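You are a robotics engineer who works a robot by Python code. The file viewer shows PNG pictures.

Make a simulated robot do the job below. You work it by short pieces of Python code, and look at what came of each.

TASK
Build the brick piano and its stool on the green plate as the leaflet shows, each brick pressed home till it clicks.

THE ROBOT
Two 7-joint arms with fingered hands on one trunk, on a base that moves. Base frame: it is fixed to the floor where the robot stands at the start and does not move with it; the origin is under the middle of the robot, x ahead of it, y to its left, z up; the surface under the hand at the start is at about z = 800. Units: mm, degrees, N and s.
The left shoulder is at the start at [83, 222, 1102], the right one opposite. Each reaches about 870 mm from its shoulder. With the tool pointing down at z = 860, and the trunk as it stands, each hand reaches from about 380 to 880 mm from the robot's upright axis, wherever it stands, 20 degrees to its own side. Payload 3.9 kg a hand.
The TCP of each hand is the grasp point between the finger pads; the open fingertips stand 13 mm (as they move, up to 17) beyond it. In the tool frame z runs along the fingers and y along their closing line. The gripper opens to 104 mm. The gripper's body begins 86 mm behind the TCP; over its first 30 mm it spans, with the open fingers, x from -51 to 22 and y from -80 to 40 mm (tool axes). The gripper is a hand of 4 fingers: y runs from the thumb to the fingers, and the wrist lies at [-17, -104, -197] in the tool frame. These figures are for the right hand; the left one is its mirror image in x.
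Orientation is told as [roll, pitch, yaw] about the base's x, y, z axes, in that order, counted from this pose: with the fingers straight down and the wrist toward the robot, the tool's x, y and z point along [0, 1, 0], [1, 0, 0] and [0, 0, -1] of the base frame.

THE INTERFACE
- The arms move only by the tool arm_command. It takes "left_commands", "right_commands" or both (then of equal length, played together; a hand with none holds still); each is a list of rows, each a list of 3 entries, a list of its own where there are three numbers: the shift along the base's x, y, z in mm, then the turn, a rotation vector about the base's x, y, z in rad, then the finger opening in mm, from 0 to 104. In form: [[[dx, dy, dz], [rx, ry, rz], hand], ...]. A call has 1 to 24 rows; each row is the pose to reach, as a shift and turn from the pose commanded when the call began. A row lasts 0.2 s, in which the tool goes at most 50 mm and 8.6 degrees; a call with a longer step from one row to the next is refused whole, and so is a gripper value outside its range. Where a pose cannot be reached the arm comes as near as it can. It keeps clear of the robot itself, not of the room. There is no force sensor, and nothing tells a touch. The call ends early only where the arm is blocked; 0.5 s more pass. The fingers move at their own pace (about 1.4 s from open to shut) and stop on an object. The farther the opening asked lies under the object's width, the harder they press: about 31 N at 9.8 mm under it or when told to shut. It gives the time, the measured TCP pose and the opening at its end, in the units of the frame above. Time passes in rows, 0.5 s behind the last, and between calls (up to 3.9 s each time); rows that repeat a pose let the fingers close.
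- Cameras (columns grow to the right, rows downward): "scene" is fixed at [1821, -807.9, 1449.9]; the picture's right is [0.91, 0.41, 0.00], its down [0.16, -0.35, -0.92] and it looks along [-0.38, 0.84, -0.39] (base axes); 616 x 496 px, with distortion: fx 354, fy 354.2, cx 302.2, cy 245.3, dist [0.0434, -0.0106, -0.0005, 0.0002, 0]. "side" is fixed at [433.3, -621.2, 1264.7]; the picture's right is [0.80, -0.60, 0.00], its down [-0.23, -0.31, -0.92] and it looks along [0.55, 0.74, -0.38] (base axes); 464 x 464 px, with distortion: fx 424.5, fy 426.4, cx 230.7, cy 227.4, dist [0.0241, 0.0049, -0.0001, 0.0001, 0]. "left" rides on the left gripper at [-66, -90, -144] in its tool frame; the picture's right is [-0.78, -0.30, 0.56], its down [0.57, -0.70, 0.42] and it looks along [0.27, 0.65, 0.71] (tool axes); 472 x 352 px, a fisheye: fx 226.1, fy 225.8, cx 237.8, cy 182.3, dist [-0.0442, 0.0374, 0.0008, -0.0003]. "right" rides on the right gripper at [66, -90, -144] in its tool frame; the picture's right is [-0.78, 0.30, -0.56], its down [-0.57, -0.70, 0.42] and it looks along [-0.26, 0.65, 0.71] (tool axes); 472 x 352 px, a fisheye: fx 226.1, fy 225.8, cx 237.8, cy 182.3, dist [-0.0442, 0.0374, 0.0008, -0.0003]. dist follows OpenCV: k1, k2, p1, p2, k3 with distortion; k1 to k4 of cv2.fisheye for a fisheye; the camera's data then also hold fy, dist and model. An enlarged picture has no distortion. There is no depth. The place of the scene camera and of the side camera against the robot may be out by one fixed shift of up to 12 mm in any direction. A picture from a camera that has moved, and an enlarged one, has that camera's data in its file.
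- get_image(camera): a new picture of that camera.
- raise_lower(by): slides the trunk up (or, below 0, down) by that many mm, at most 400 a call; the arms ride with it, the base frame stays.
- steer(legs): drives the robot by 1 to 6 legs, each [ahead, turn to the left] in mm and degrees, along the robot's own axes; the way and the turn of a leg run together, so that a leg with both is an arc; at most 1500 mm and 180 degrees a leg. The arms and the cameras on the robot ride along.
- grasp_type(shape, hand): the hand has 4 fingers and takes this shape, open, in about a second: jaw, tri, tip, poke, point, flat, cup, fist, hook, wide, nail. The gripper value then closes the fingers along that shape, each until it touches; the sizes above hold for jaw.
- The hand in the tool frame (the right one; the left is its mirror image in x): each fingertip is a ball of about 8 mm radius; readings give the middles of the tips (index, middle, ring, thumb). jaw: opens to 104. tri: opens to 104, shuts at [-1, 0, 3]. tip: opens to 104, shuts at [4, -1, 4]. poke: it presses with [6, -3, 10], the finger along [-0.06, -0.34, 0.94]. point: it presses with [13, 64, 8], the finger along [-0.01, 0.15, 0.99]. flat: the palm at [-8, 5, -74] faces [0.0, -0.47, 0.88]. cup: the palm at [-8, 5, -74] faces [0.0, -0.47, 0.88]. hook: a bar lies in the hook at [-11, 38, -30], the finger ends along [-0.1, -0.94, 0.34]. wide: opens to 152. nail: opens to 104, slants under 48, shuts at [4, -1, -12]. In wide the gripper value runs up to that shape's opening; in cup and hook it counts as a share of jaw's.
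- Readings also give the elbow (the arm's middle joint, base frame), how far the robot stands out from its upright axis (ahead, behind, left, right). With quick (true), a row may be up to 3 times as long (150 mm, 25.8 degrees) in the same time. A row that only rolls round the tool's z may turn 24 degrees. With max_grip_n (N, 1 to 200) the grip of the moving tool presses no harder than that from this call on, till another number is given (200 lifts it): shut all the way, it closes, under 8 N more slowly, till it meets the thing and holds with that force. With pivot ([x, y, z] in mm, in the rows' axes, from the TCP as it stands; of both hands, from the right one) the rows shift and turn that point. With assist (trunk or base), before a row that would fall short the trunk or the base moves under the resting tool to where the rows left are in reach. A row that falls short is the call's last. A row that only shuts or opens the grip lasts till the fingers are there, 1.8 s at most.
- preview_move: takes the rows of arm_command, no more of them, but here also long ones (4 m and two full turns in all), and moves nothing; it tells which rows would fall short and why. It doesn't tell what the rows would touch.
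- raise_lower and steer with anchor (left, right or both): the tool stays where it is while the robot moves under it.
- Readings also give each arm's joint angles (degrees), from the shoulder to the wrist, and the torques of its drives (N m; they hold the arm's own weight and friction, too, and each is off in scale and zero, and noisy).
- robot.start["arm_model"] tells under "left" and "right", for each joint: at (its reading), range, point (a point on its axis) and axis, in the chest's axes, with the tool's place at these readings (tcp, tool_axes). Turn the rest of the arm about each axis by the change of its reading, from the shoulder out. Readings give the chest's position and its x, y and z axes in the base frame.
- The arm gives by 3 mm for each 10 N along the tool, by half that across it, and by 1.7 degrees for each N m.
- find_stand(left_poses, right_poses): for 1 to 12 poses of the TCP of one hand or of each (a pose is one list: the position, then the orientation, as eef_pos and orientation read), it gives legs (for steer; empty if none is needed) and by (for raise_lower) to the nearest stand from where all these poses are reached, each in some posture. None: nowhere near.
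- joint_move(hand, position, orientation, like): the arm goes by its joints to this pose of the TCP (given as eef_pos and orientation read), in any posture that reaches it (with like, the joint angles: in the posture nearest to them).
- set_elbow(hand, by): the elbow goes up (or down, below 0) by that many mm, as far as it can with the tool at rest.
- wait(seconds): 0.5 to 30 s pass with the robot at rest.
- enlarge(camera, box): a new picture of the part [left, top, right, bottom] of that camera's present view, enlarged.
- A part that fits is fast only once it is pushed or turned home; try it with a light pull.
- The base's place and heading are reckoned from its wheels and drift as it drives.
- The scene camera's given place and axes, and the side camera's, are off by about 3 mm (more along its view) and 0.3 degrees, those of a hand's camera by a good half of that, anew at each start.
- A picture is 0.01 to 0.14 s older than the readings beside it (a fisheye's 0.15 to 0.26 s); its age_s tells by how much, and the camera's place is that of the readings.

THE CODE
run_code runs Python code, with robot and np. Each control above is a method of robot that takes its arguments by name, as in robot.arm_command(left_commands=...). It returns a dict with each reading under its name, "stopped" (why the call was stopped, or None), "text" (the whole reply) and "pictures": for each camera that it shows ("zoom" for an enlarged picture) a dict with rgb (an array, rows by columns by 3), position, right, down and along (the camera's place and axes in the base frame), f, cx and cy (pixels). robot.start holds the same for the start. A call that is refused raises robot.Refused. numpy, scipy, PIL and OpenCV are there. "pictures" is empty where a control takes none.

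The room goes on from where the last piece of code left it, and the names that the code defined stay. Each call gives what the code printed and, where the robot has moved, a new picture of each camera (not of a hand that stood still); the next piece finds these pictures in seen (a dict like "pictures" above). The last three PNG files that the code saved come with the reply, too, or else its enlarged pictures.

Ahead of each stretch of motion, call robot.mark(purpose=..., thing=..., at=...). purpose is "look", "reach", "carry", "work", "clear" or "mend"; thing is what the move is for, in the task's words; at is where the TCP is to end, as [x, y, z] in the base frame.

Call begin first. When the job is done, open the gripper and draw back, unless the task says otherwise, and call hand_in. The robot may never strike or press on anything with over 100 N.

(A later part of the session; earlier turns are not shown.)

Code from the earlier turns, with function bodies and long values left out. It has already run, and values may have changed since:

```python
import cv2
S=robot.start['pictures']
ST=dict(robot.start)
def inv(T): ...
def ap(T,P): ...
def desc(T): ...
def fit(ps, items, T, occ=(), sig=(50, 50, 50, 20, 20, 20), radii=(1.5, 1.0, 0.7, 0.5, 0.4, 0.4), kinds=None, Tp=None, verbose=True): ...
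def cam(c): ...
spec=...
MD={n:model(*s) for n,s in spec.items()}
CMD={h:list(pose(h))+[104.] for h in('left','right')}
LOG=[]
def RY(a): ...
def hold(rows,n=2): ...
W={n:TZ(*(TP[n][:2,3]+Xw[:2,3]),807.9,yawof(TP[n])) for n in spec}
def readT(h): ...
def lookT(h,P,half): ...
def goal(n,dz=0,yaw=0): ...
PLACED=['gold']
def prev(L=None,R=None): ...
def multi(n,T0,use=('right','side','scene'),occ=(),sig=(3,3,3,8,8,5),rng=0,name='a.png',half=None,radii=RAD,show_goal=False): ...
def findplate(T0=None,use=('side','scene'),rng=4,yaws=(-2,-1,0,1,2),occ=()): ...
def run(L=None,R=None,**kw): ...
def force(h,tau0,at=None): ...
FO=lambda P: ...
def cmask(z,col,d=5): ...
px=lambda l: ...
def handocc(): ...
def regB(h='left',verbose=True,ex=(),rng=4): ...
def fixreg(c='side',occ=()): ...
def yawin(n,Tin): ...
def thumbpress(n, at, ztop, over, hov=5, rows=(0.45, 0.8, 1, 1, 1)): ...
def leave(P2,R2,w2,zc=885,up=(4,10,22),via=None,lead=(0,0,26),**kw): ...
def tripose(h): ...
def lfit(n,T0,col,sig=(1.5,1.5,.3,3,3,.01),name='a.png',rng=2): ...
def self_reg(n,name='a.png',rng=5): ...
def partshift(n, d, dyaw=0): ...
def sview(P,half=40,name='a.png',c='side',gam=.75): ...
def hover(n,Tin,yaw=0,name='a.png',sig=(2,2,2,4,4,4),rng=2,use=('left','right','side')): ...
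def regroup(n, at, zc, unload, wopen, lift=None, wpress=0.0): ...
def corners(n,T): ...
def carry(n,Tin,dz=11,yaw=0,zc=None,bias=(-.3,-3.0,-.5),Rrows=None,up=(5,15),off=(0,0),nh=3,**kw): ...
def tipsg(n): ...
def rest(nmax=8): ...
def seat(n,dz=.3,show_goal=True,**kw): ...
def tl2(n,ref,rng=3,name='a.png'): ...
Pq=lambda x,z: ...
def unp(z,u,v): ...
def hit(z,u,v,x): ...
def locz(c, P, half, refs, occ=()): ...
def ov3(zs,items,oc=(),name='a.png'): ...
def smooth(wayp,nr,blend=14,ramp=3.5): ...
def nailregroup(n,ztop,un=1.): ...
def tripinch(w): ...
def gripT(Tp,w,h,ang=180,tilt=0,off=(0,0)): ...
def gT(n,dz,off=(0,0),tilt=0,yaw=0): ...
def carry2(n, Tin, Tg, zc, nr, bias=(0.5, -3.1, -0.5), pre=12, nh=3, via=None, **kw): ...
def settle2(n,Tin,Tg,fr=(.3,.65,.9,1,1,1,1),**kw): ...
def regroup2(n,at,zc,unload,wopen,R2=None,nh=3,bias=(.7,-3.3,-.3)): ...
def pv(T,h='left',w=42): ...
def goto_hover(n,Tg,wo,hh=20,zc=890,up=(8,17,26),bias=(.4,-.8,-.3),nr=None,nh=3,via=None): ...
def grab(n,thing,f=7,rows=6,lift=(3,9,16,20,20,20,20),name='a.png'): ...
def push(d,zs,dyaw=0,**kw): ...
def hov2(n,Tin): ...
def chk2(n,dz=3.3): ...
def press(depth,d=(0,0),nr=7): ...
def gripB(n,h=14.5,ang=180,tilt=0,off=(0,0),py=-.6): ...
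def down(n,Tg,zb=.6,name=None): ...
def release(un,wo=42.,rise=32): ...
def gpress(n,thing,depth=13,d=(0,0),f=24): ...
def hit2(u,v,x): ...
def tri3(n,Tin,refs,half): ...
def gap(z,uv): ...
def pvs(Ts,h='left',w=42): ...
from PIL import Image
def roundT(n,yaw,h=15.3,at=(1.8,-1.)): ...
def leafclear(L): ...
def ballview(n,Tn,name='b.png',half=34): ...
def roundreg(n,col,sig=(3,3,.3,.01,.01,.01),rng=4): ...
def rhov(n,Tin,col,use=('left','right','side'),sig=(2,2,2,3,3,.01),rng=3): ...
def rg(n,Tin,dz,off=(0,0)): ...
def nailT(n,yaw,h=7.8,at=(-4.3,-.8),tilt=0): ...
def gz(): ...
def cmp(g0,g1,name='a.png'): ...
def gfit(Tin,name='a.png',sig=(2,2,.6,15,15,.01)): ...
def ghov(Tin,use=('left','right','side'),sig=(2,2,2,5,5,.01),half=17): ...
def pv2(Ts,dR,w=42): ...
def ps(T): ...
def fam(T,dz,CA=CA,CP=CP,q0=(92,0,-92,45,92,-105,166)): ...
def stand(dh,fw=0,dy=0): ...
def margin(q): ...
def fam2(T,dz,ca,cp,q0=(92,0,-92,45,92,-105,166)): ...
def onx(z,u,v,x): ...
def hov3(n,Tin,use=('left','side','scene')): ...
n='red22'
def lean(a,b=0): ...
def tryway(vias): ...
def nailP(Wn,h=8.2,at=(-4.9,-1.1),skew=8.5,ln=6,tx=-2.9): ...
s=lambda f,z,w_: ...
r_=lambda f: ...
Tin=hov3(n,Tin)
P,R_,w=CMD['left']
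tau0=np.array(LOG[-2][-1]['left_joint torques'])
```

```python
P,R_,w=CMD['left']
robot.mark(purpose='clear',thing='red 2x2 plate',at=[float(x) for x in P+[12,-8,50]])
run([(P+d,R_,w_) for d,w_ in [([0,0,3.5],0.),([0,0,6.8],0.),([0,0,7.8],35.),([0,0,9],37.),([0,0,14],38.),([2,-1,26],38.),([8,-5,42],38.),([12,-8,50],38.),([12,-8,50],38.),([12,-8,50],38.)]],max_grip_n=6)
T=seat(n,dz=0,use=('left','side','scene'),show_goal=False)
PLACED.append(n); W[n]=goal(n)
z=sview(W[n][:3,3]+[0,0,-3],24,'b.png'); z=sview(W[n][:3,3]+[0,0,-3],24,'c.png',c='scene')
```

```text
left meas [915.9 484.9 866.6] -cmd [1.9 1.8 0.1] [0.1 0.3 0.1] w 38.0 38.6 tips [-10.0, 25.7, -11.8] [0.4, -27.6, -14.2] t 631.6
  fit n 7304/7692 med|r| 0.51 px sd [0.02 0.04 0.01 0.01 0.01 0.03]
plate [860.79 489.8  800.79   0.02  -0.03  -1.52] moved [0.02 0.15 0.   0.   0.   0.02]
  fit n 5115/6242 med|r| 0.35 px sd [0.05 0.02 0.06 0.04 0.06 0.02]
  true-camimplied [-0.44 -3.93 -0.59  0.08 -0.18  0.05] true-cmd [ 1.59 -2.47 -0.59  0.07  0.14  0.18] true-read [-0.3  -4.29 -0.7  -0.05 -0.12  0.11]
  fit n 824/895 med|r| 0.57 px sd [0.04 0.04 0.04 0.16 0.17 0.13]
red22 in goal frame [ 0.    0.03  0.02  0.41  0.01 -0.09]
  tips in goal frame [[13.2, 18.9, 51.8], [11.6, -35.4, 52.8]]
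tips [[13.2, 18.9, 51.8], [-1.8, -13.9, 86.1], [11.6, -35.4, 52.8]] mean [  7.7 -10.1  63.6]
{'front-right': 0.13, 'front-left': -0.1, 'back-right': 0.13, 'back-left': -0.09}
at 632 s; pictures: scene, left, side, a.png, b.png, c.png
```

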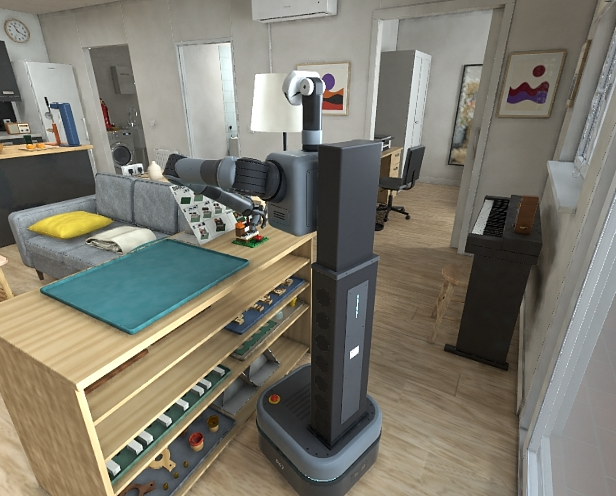

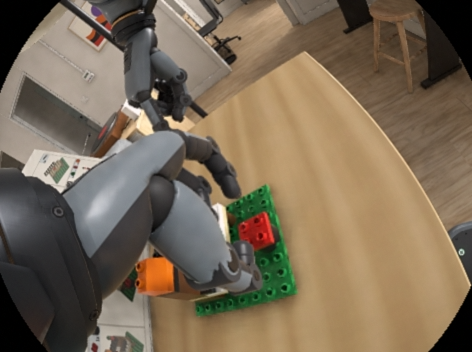

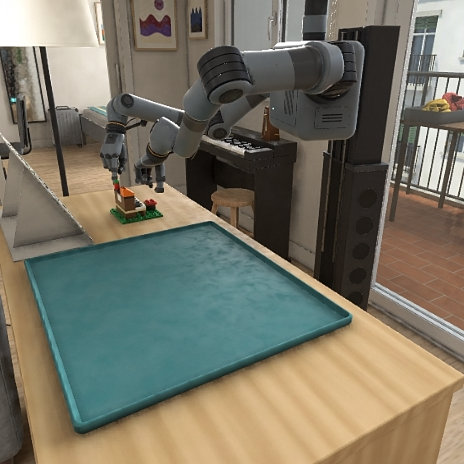

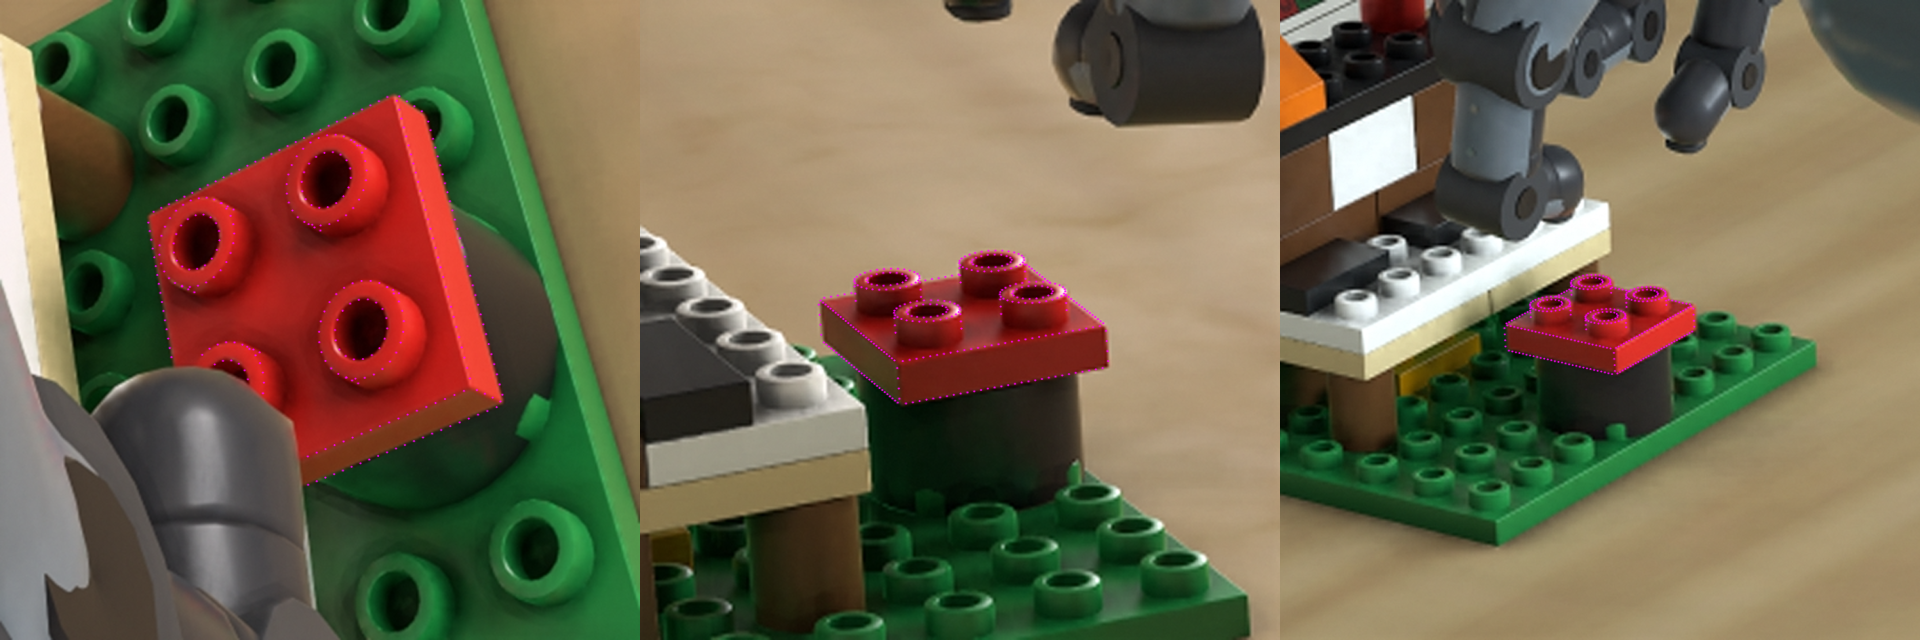

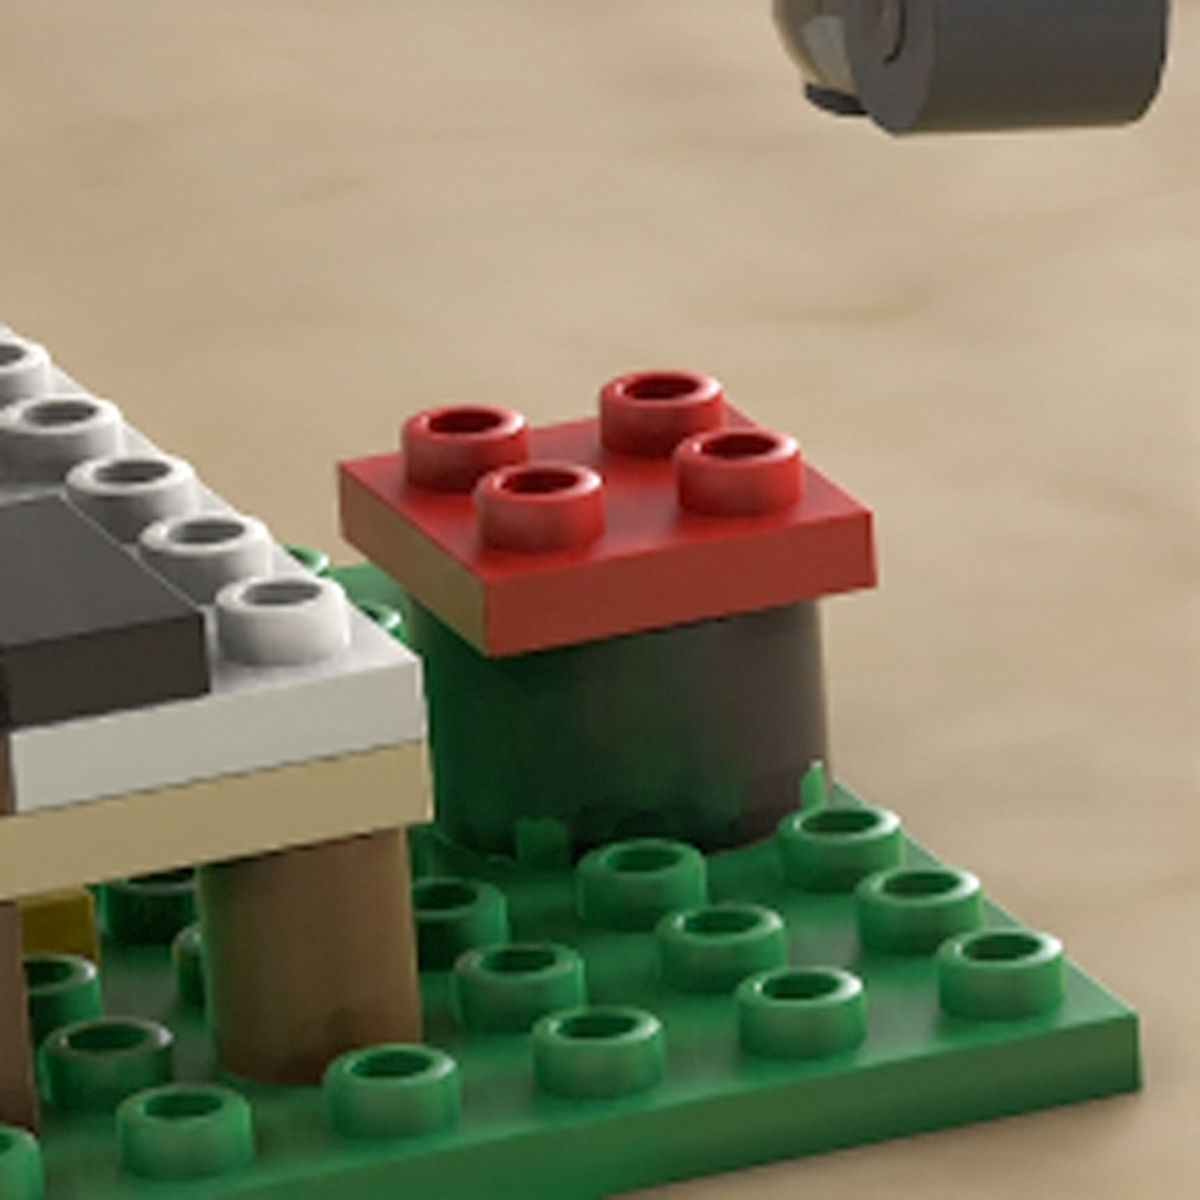

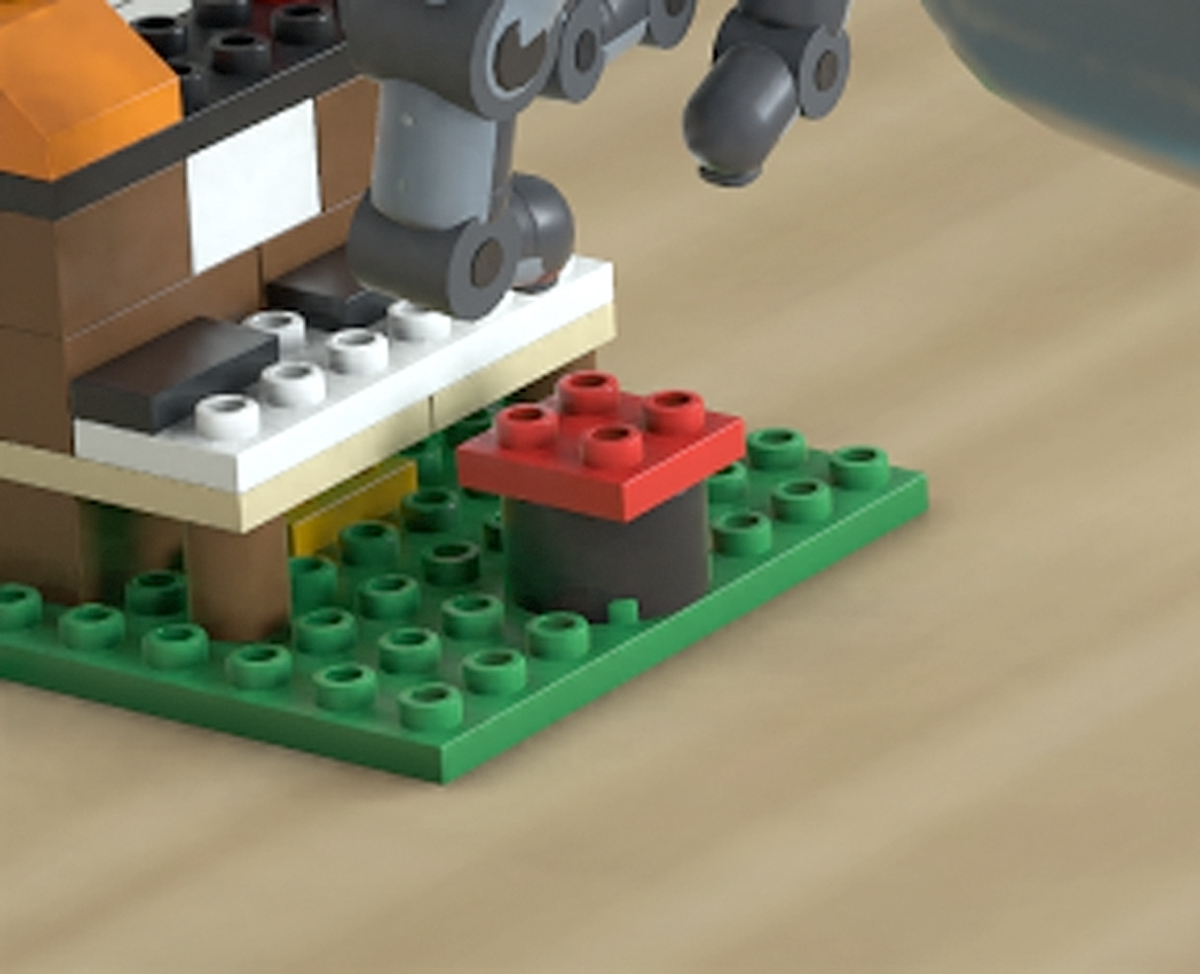

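```python
import io,contextlib
def allcheck(use):
    for c in('side','scene'): S[c]=cam(c)
    with contextlib.redirect_stdout(io.StringIO()):
        findplate(rng=2,yaws=(-1,0,1),occ=[(handocc(),readT('left'))]); regB('left'); cam('right'); regB('right',False)
    print('plate',desc(W['plate']),'from start',np.linalg.norm(W['plate'][:2,3]-[837.8,477.2]).round(1))
    for k in PLACED:
        with contextlib.redirect_stdout(io.StringIO()):
            T=multi(k,goal(k),use=use,occ=[(MD[j],W[j]) for j in ['plate']+PLACED if j!=k],sig=(1,1,2,2,2,1 if spec[k][:2]!=(1,1) else .01),name=None)
        print(k.ljust(11),desc(inv(goal(k))@T),[len(q['P']) for q in fit.M])
allcheck(('right','side','scene'))
c=ap(W['plate'],[0,0,48])
z=lookT('right',c,85); Image.fromarray(cv2.resize(z['rgb'],None,fx=2.4,fy=2.4,interpolation=cv2.INTER_CUBIC)).save('a.png')
sview(c,70,'b.png'); sview(c,70,'c.png',c='scene');
```

```text
plate [860.79 489.81 800.79   0.02  -0.03  -1.51] from start 26.2
gold        [ 0.25  0.04  0.32 -0.1  -0.43 -0.  ] [8, 45]
b26         [-0.04 -0.23 -0.07 -0.09  0.19 -0.06] [55, 225, 63]
leg2        [-0.14 -0.04  0.28 -0.99  0.73 -0.01] [55, 6]
leg1        [ 0.1  -0.12  0.2   0.58 -0.81 -0.  ] [24, 40, 43]
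tanA        [ 0.02 -0.02 -0.05  0.   -0.06  0.14] [185, 81, 84]
tanB        [ 0.05 -0.07  0.06 -0.07 -0.14  0.04] [61, 188, 185]
white26     [-0.03  0.12  0.03 -0.09 -0.08 -0.04] [371, 271, 371]
tile13      [-0.11  0.23  0.27  0.15  1.9   0.3 ] [157, 7, 47]
tile12      [-0.12 -0.01  0.06  0.69  0.86 -0.39] [84, 58, 92]
b23a        [-0.1  -0.44 -0.01 -0.36  0.3  -0.29] [76, 104, 31]
b23b        [-0.17  0.16 -0.    0.24  0.43  0.51] [27, 153, 106]
b22a        [-0.13 -0.3  -0.46  0.04 -0.11  0.53] [97, 77, 26]
white22     [ 0.04  0.21  0.15 -0.19 -0.35  0.07] [78, 77, 78]
b22b        [ 0.07  0.37  0.05  1.47 -0.84  0.52] [29, 106, 76]
black26     [ 0.08  0.04  0.15 -0.1  -0.73 -0.08] [460, 254, 280]
orange      [ 0.16 -0.04  0.08  0.16 -0.86 -0.2 ] [233, 258, 233]
red11       [ 0.11  0.21  0.33 -0.18 -0.22  0.  ] [71, 50, 16]
green       [-0.01  0.36  0.18  1.18  0.43  0.  ] [98, 94, 23]
blackround  [-0.2  -0.08 -0.05 -0.38  0.62 -0.  ] [46, 36, 37]
red22       [-0.09  0.13 -0.06  0.27  0.19  0.1 ] [282, 293, 253]
at 632 s; pictures: a.png, b.png, c.png
```

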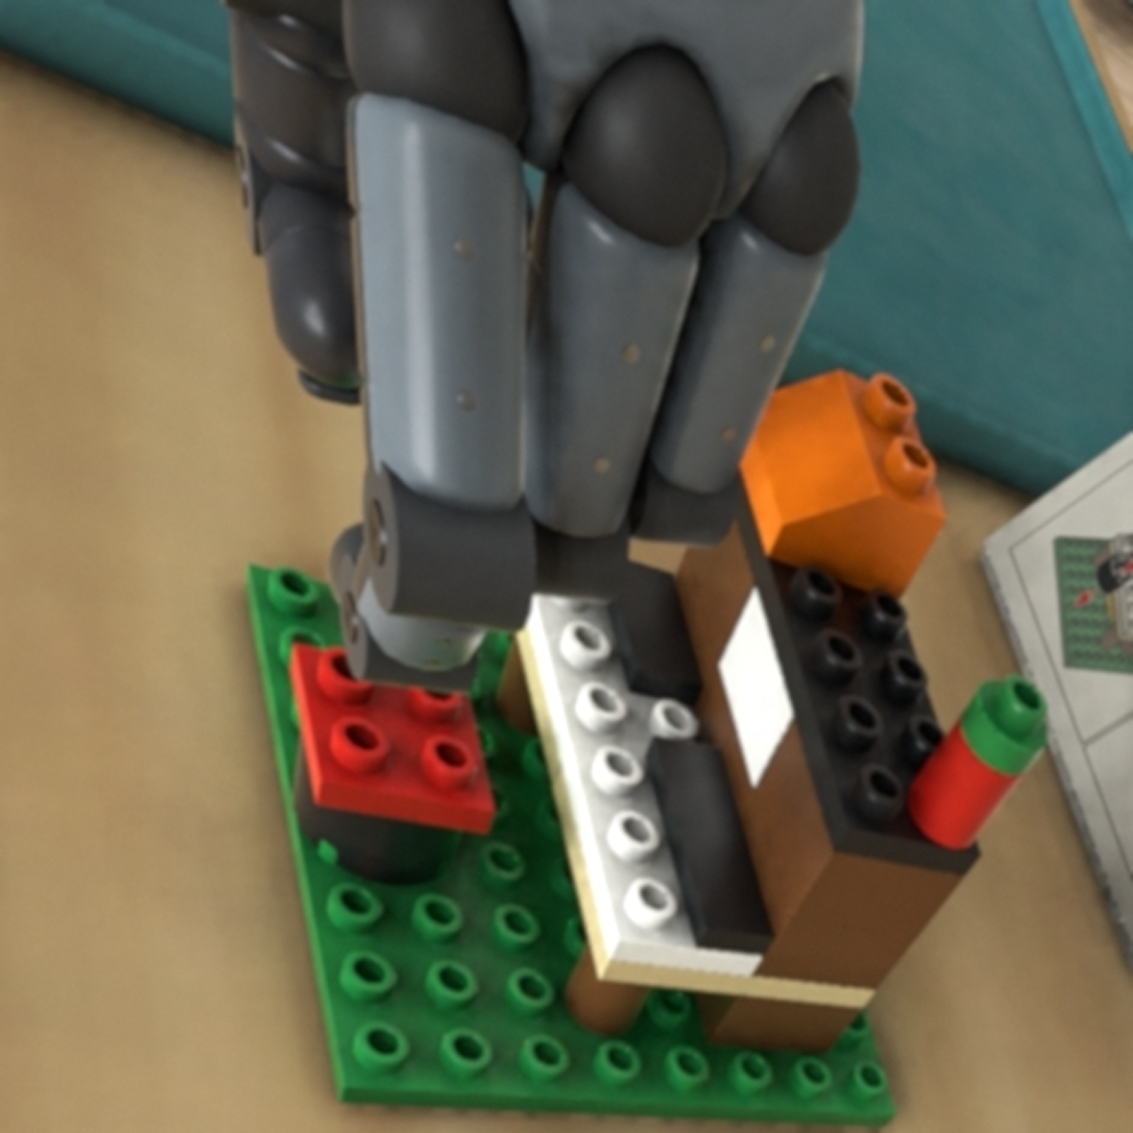

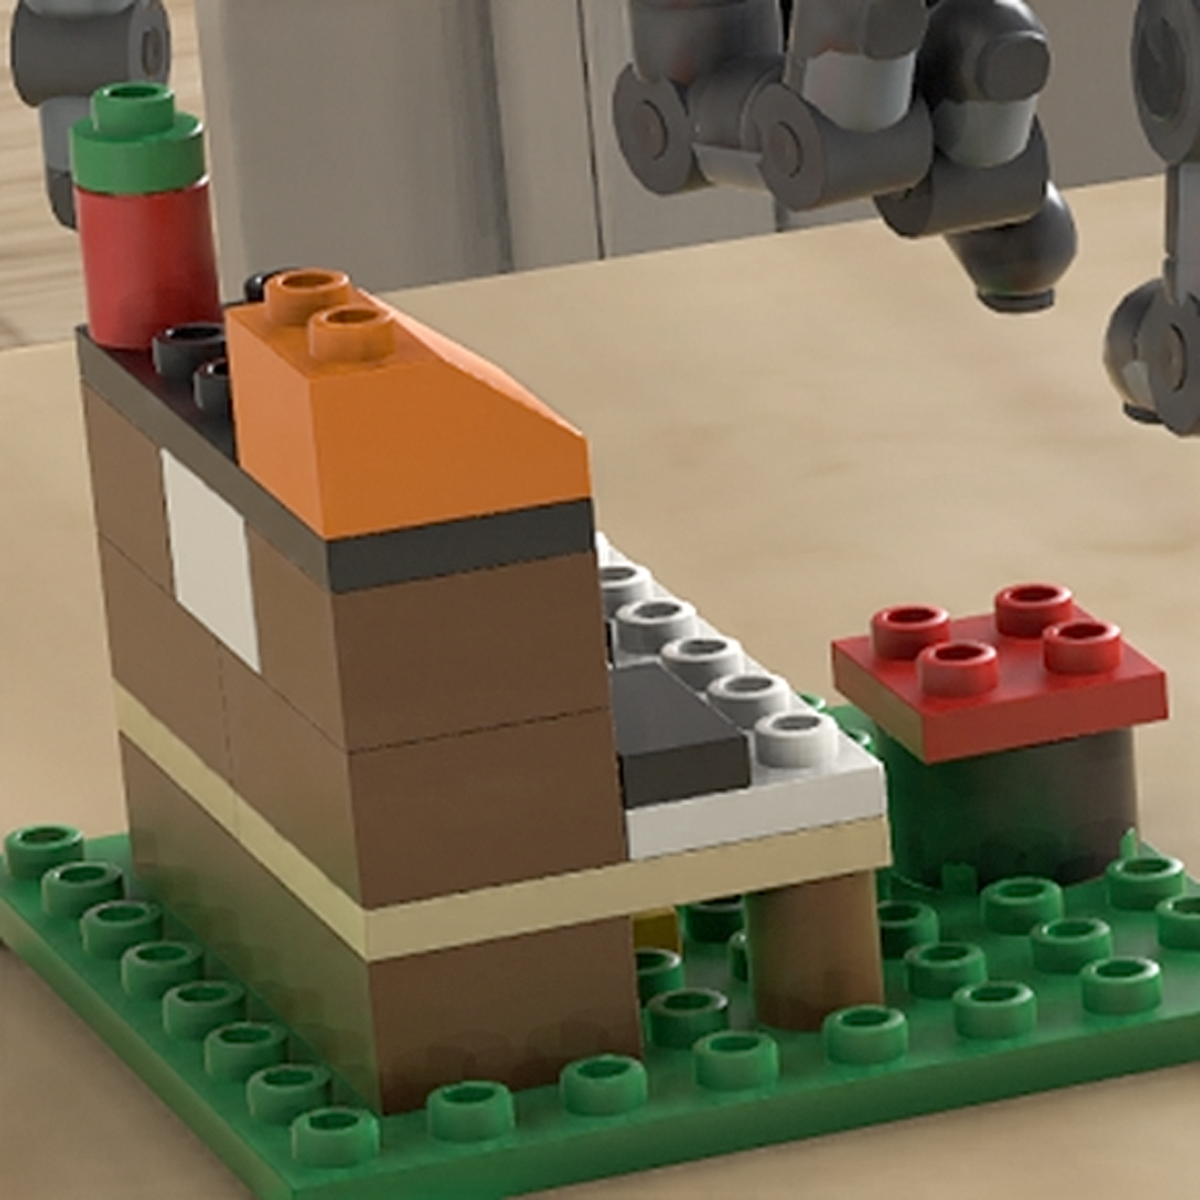

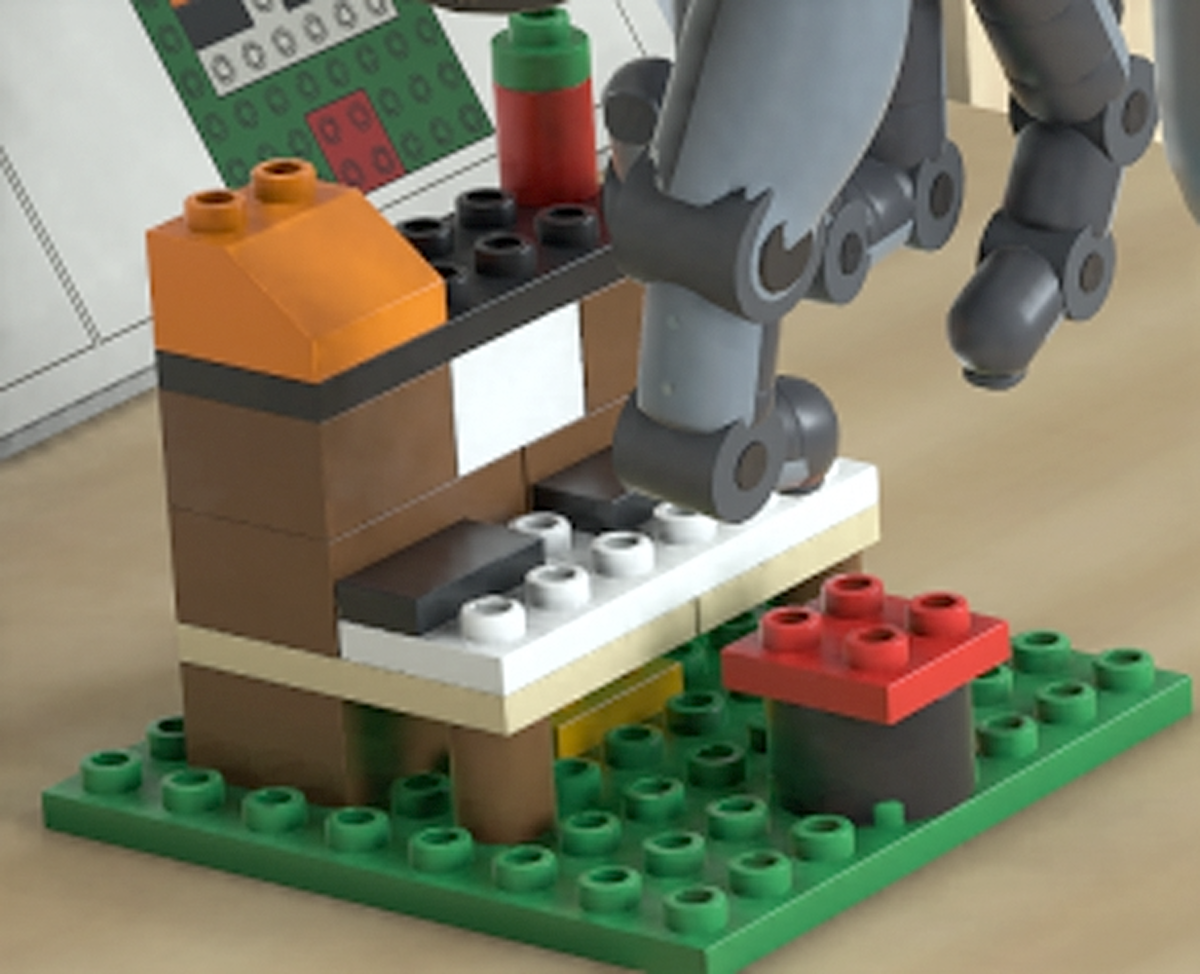

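```python
P,R_,w=CMD['left']; Pr,Rr,wr=CMD['right']
E=np.array([975,335,965.]); Er=Pr+[85,20,85]
L=hold(smooth([(P,R_,w),(P+[18,-20,45],RY(102),60.),(E,RY(122),104.)],9,blend=20,ramp=2),1)
Rw=hold(smooth([(Pr,Rr,wr),(Er,Rr,wr)],9,ramp=2),1)
assert prev(L,Rw)
robot.mark(purpose='clear',thing='brick piano and stool',at=[float(x) for x in E])
run(L,Rw)
for c in('side','scene'): S[c]=cam(c)
findplate(rng=2,yaws=(-1,0,1))
sview(ap(W['plate'],[-30,-20,70]),120,'a.png',c='scene'); sview(ap(W['plate'],[0,0,48]),75,'b.png');
```

```text
every row is in reach
left meas [978.3 336.9 963.4] -cmd [ 3.3  1.9 -1.6] [-0.  -0.1 -0.2] w 104.0 98.8 tips [-11.6, 55.7, 4.5] [0.7, -59.3, 0.8] t 634.5
right meas [968.7 712.5 961.8] -cmd [-1.7  0.3  1.5] [-0.1 -0.1  0.2] w 104.0 95.8 tips [12.3, 62.7, -0.7] [18.3, 29.7, -25.5] t 634.5
  fit n 8047/8658 med|r| 0.51 px sd [0.02 0.04 0.01 0.01 0.01 0.03]
plate [860.8  489.81 800.79   0.02  -0.03  -1.5 ] moved [ 0.    0.01  0.    0.   -0.    0.01]
at 634 s; pictures: scene, right, left, side, a.png, b.png
```

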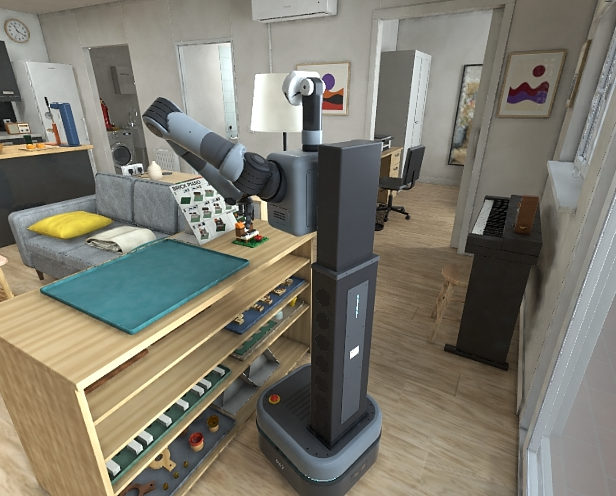

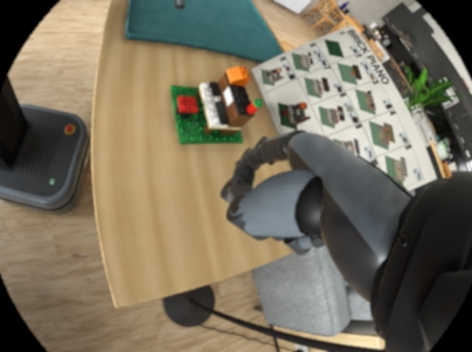

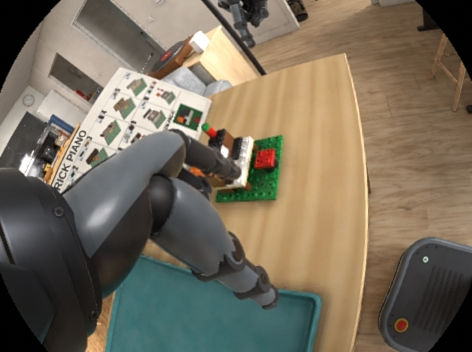

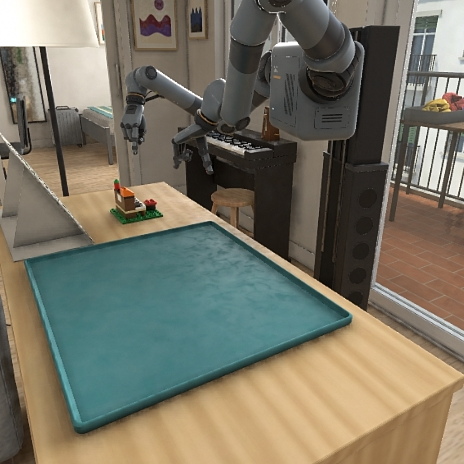

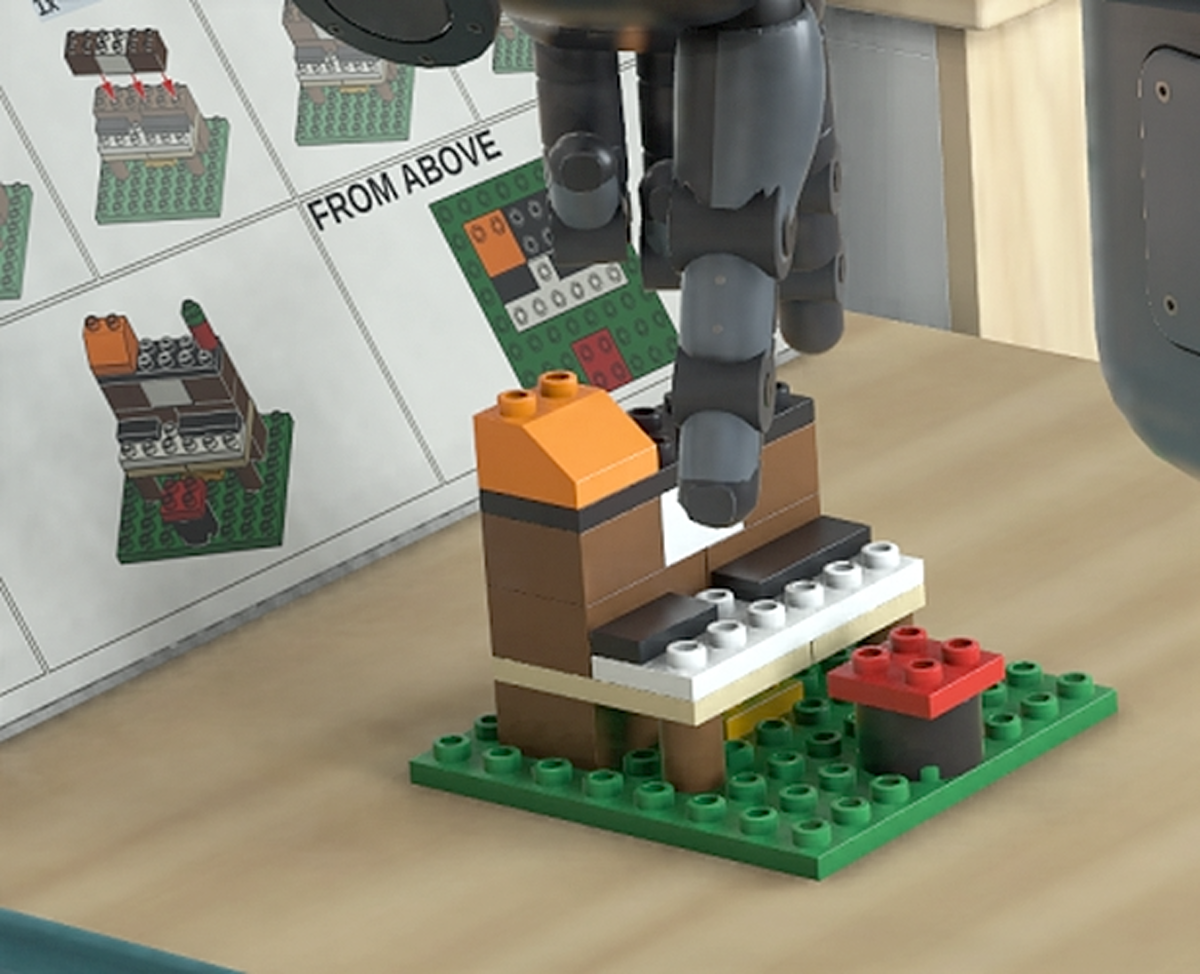

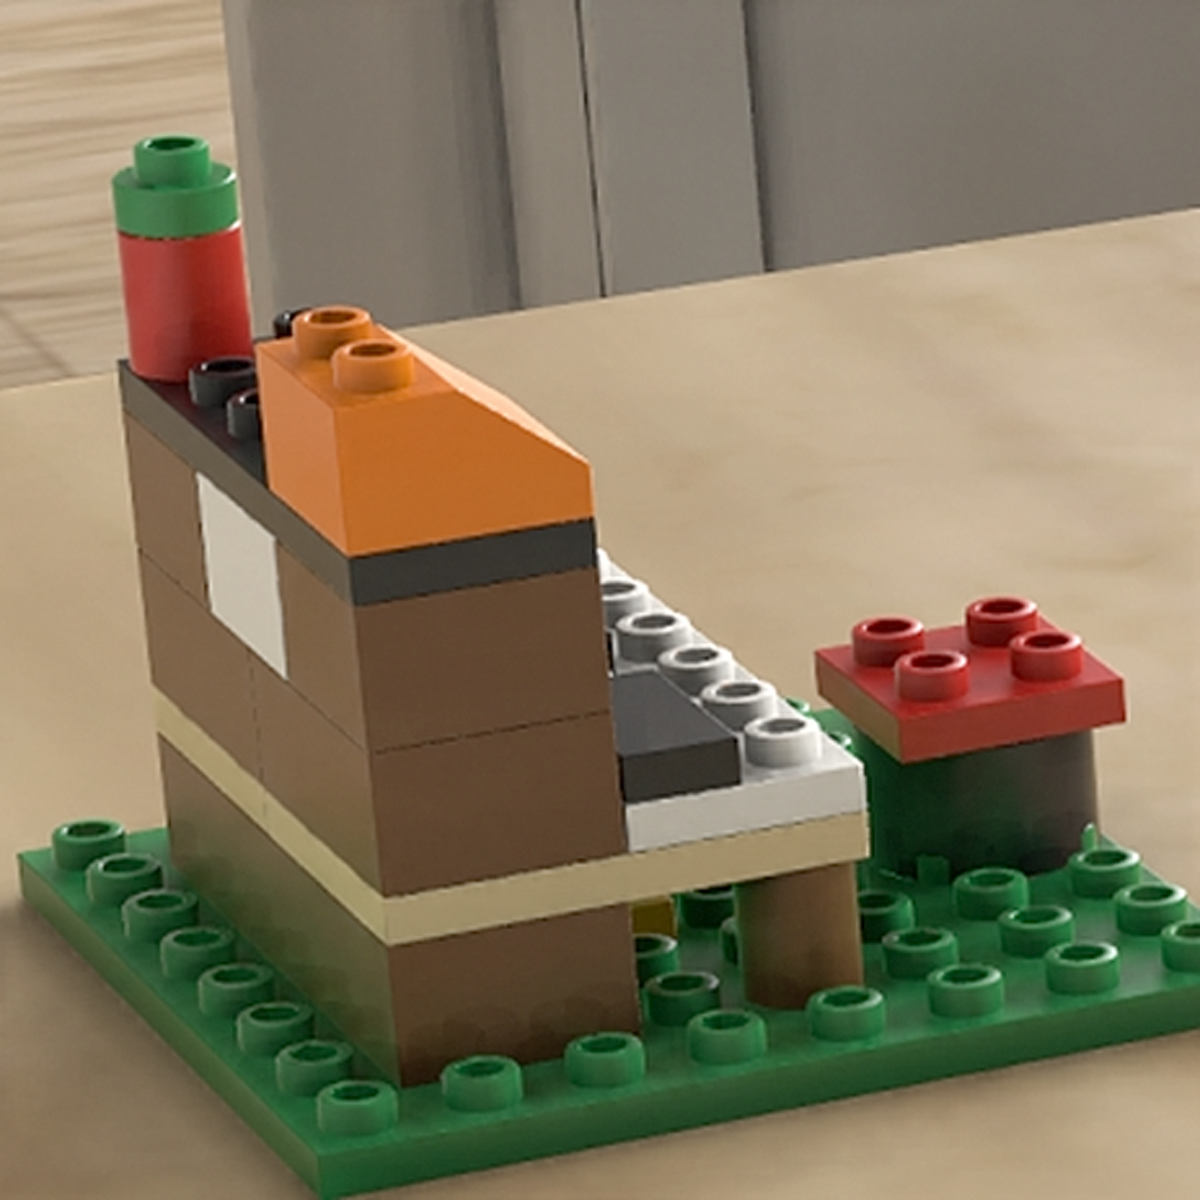

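Request:
hand_in()

```text
Handed in.
```

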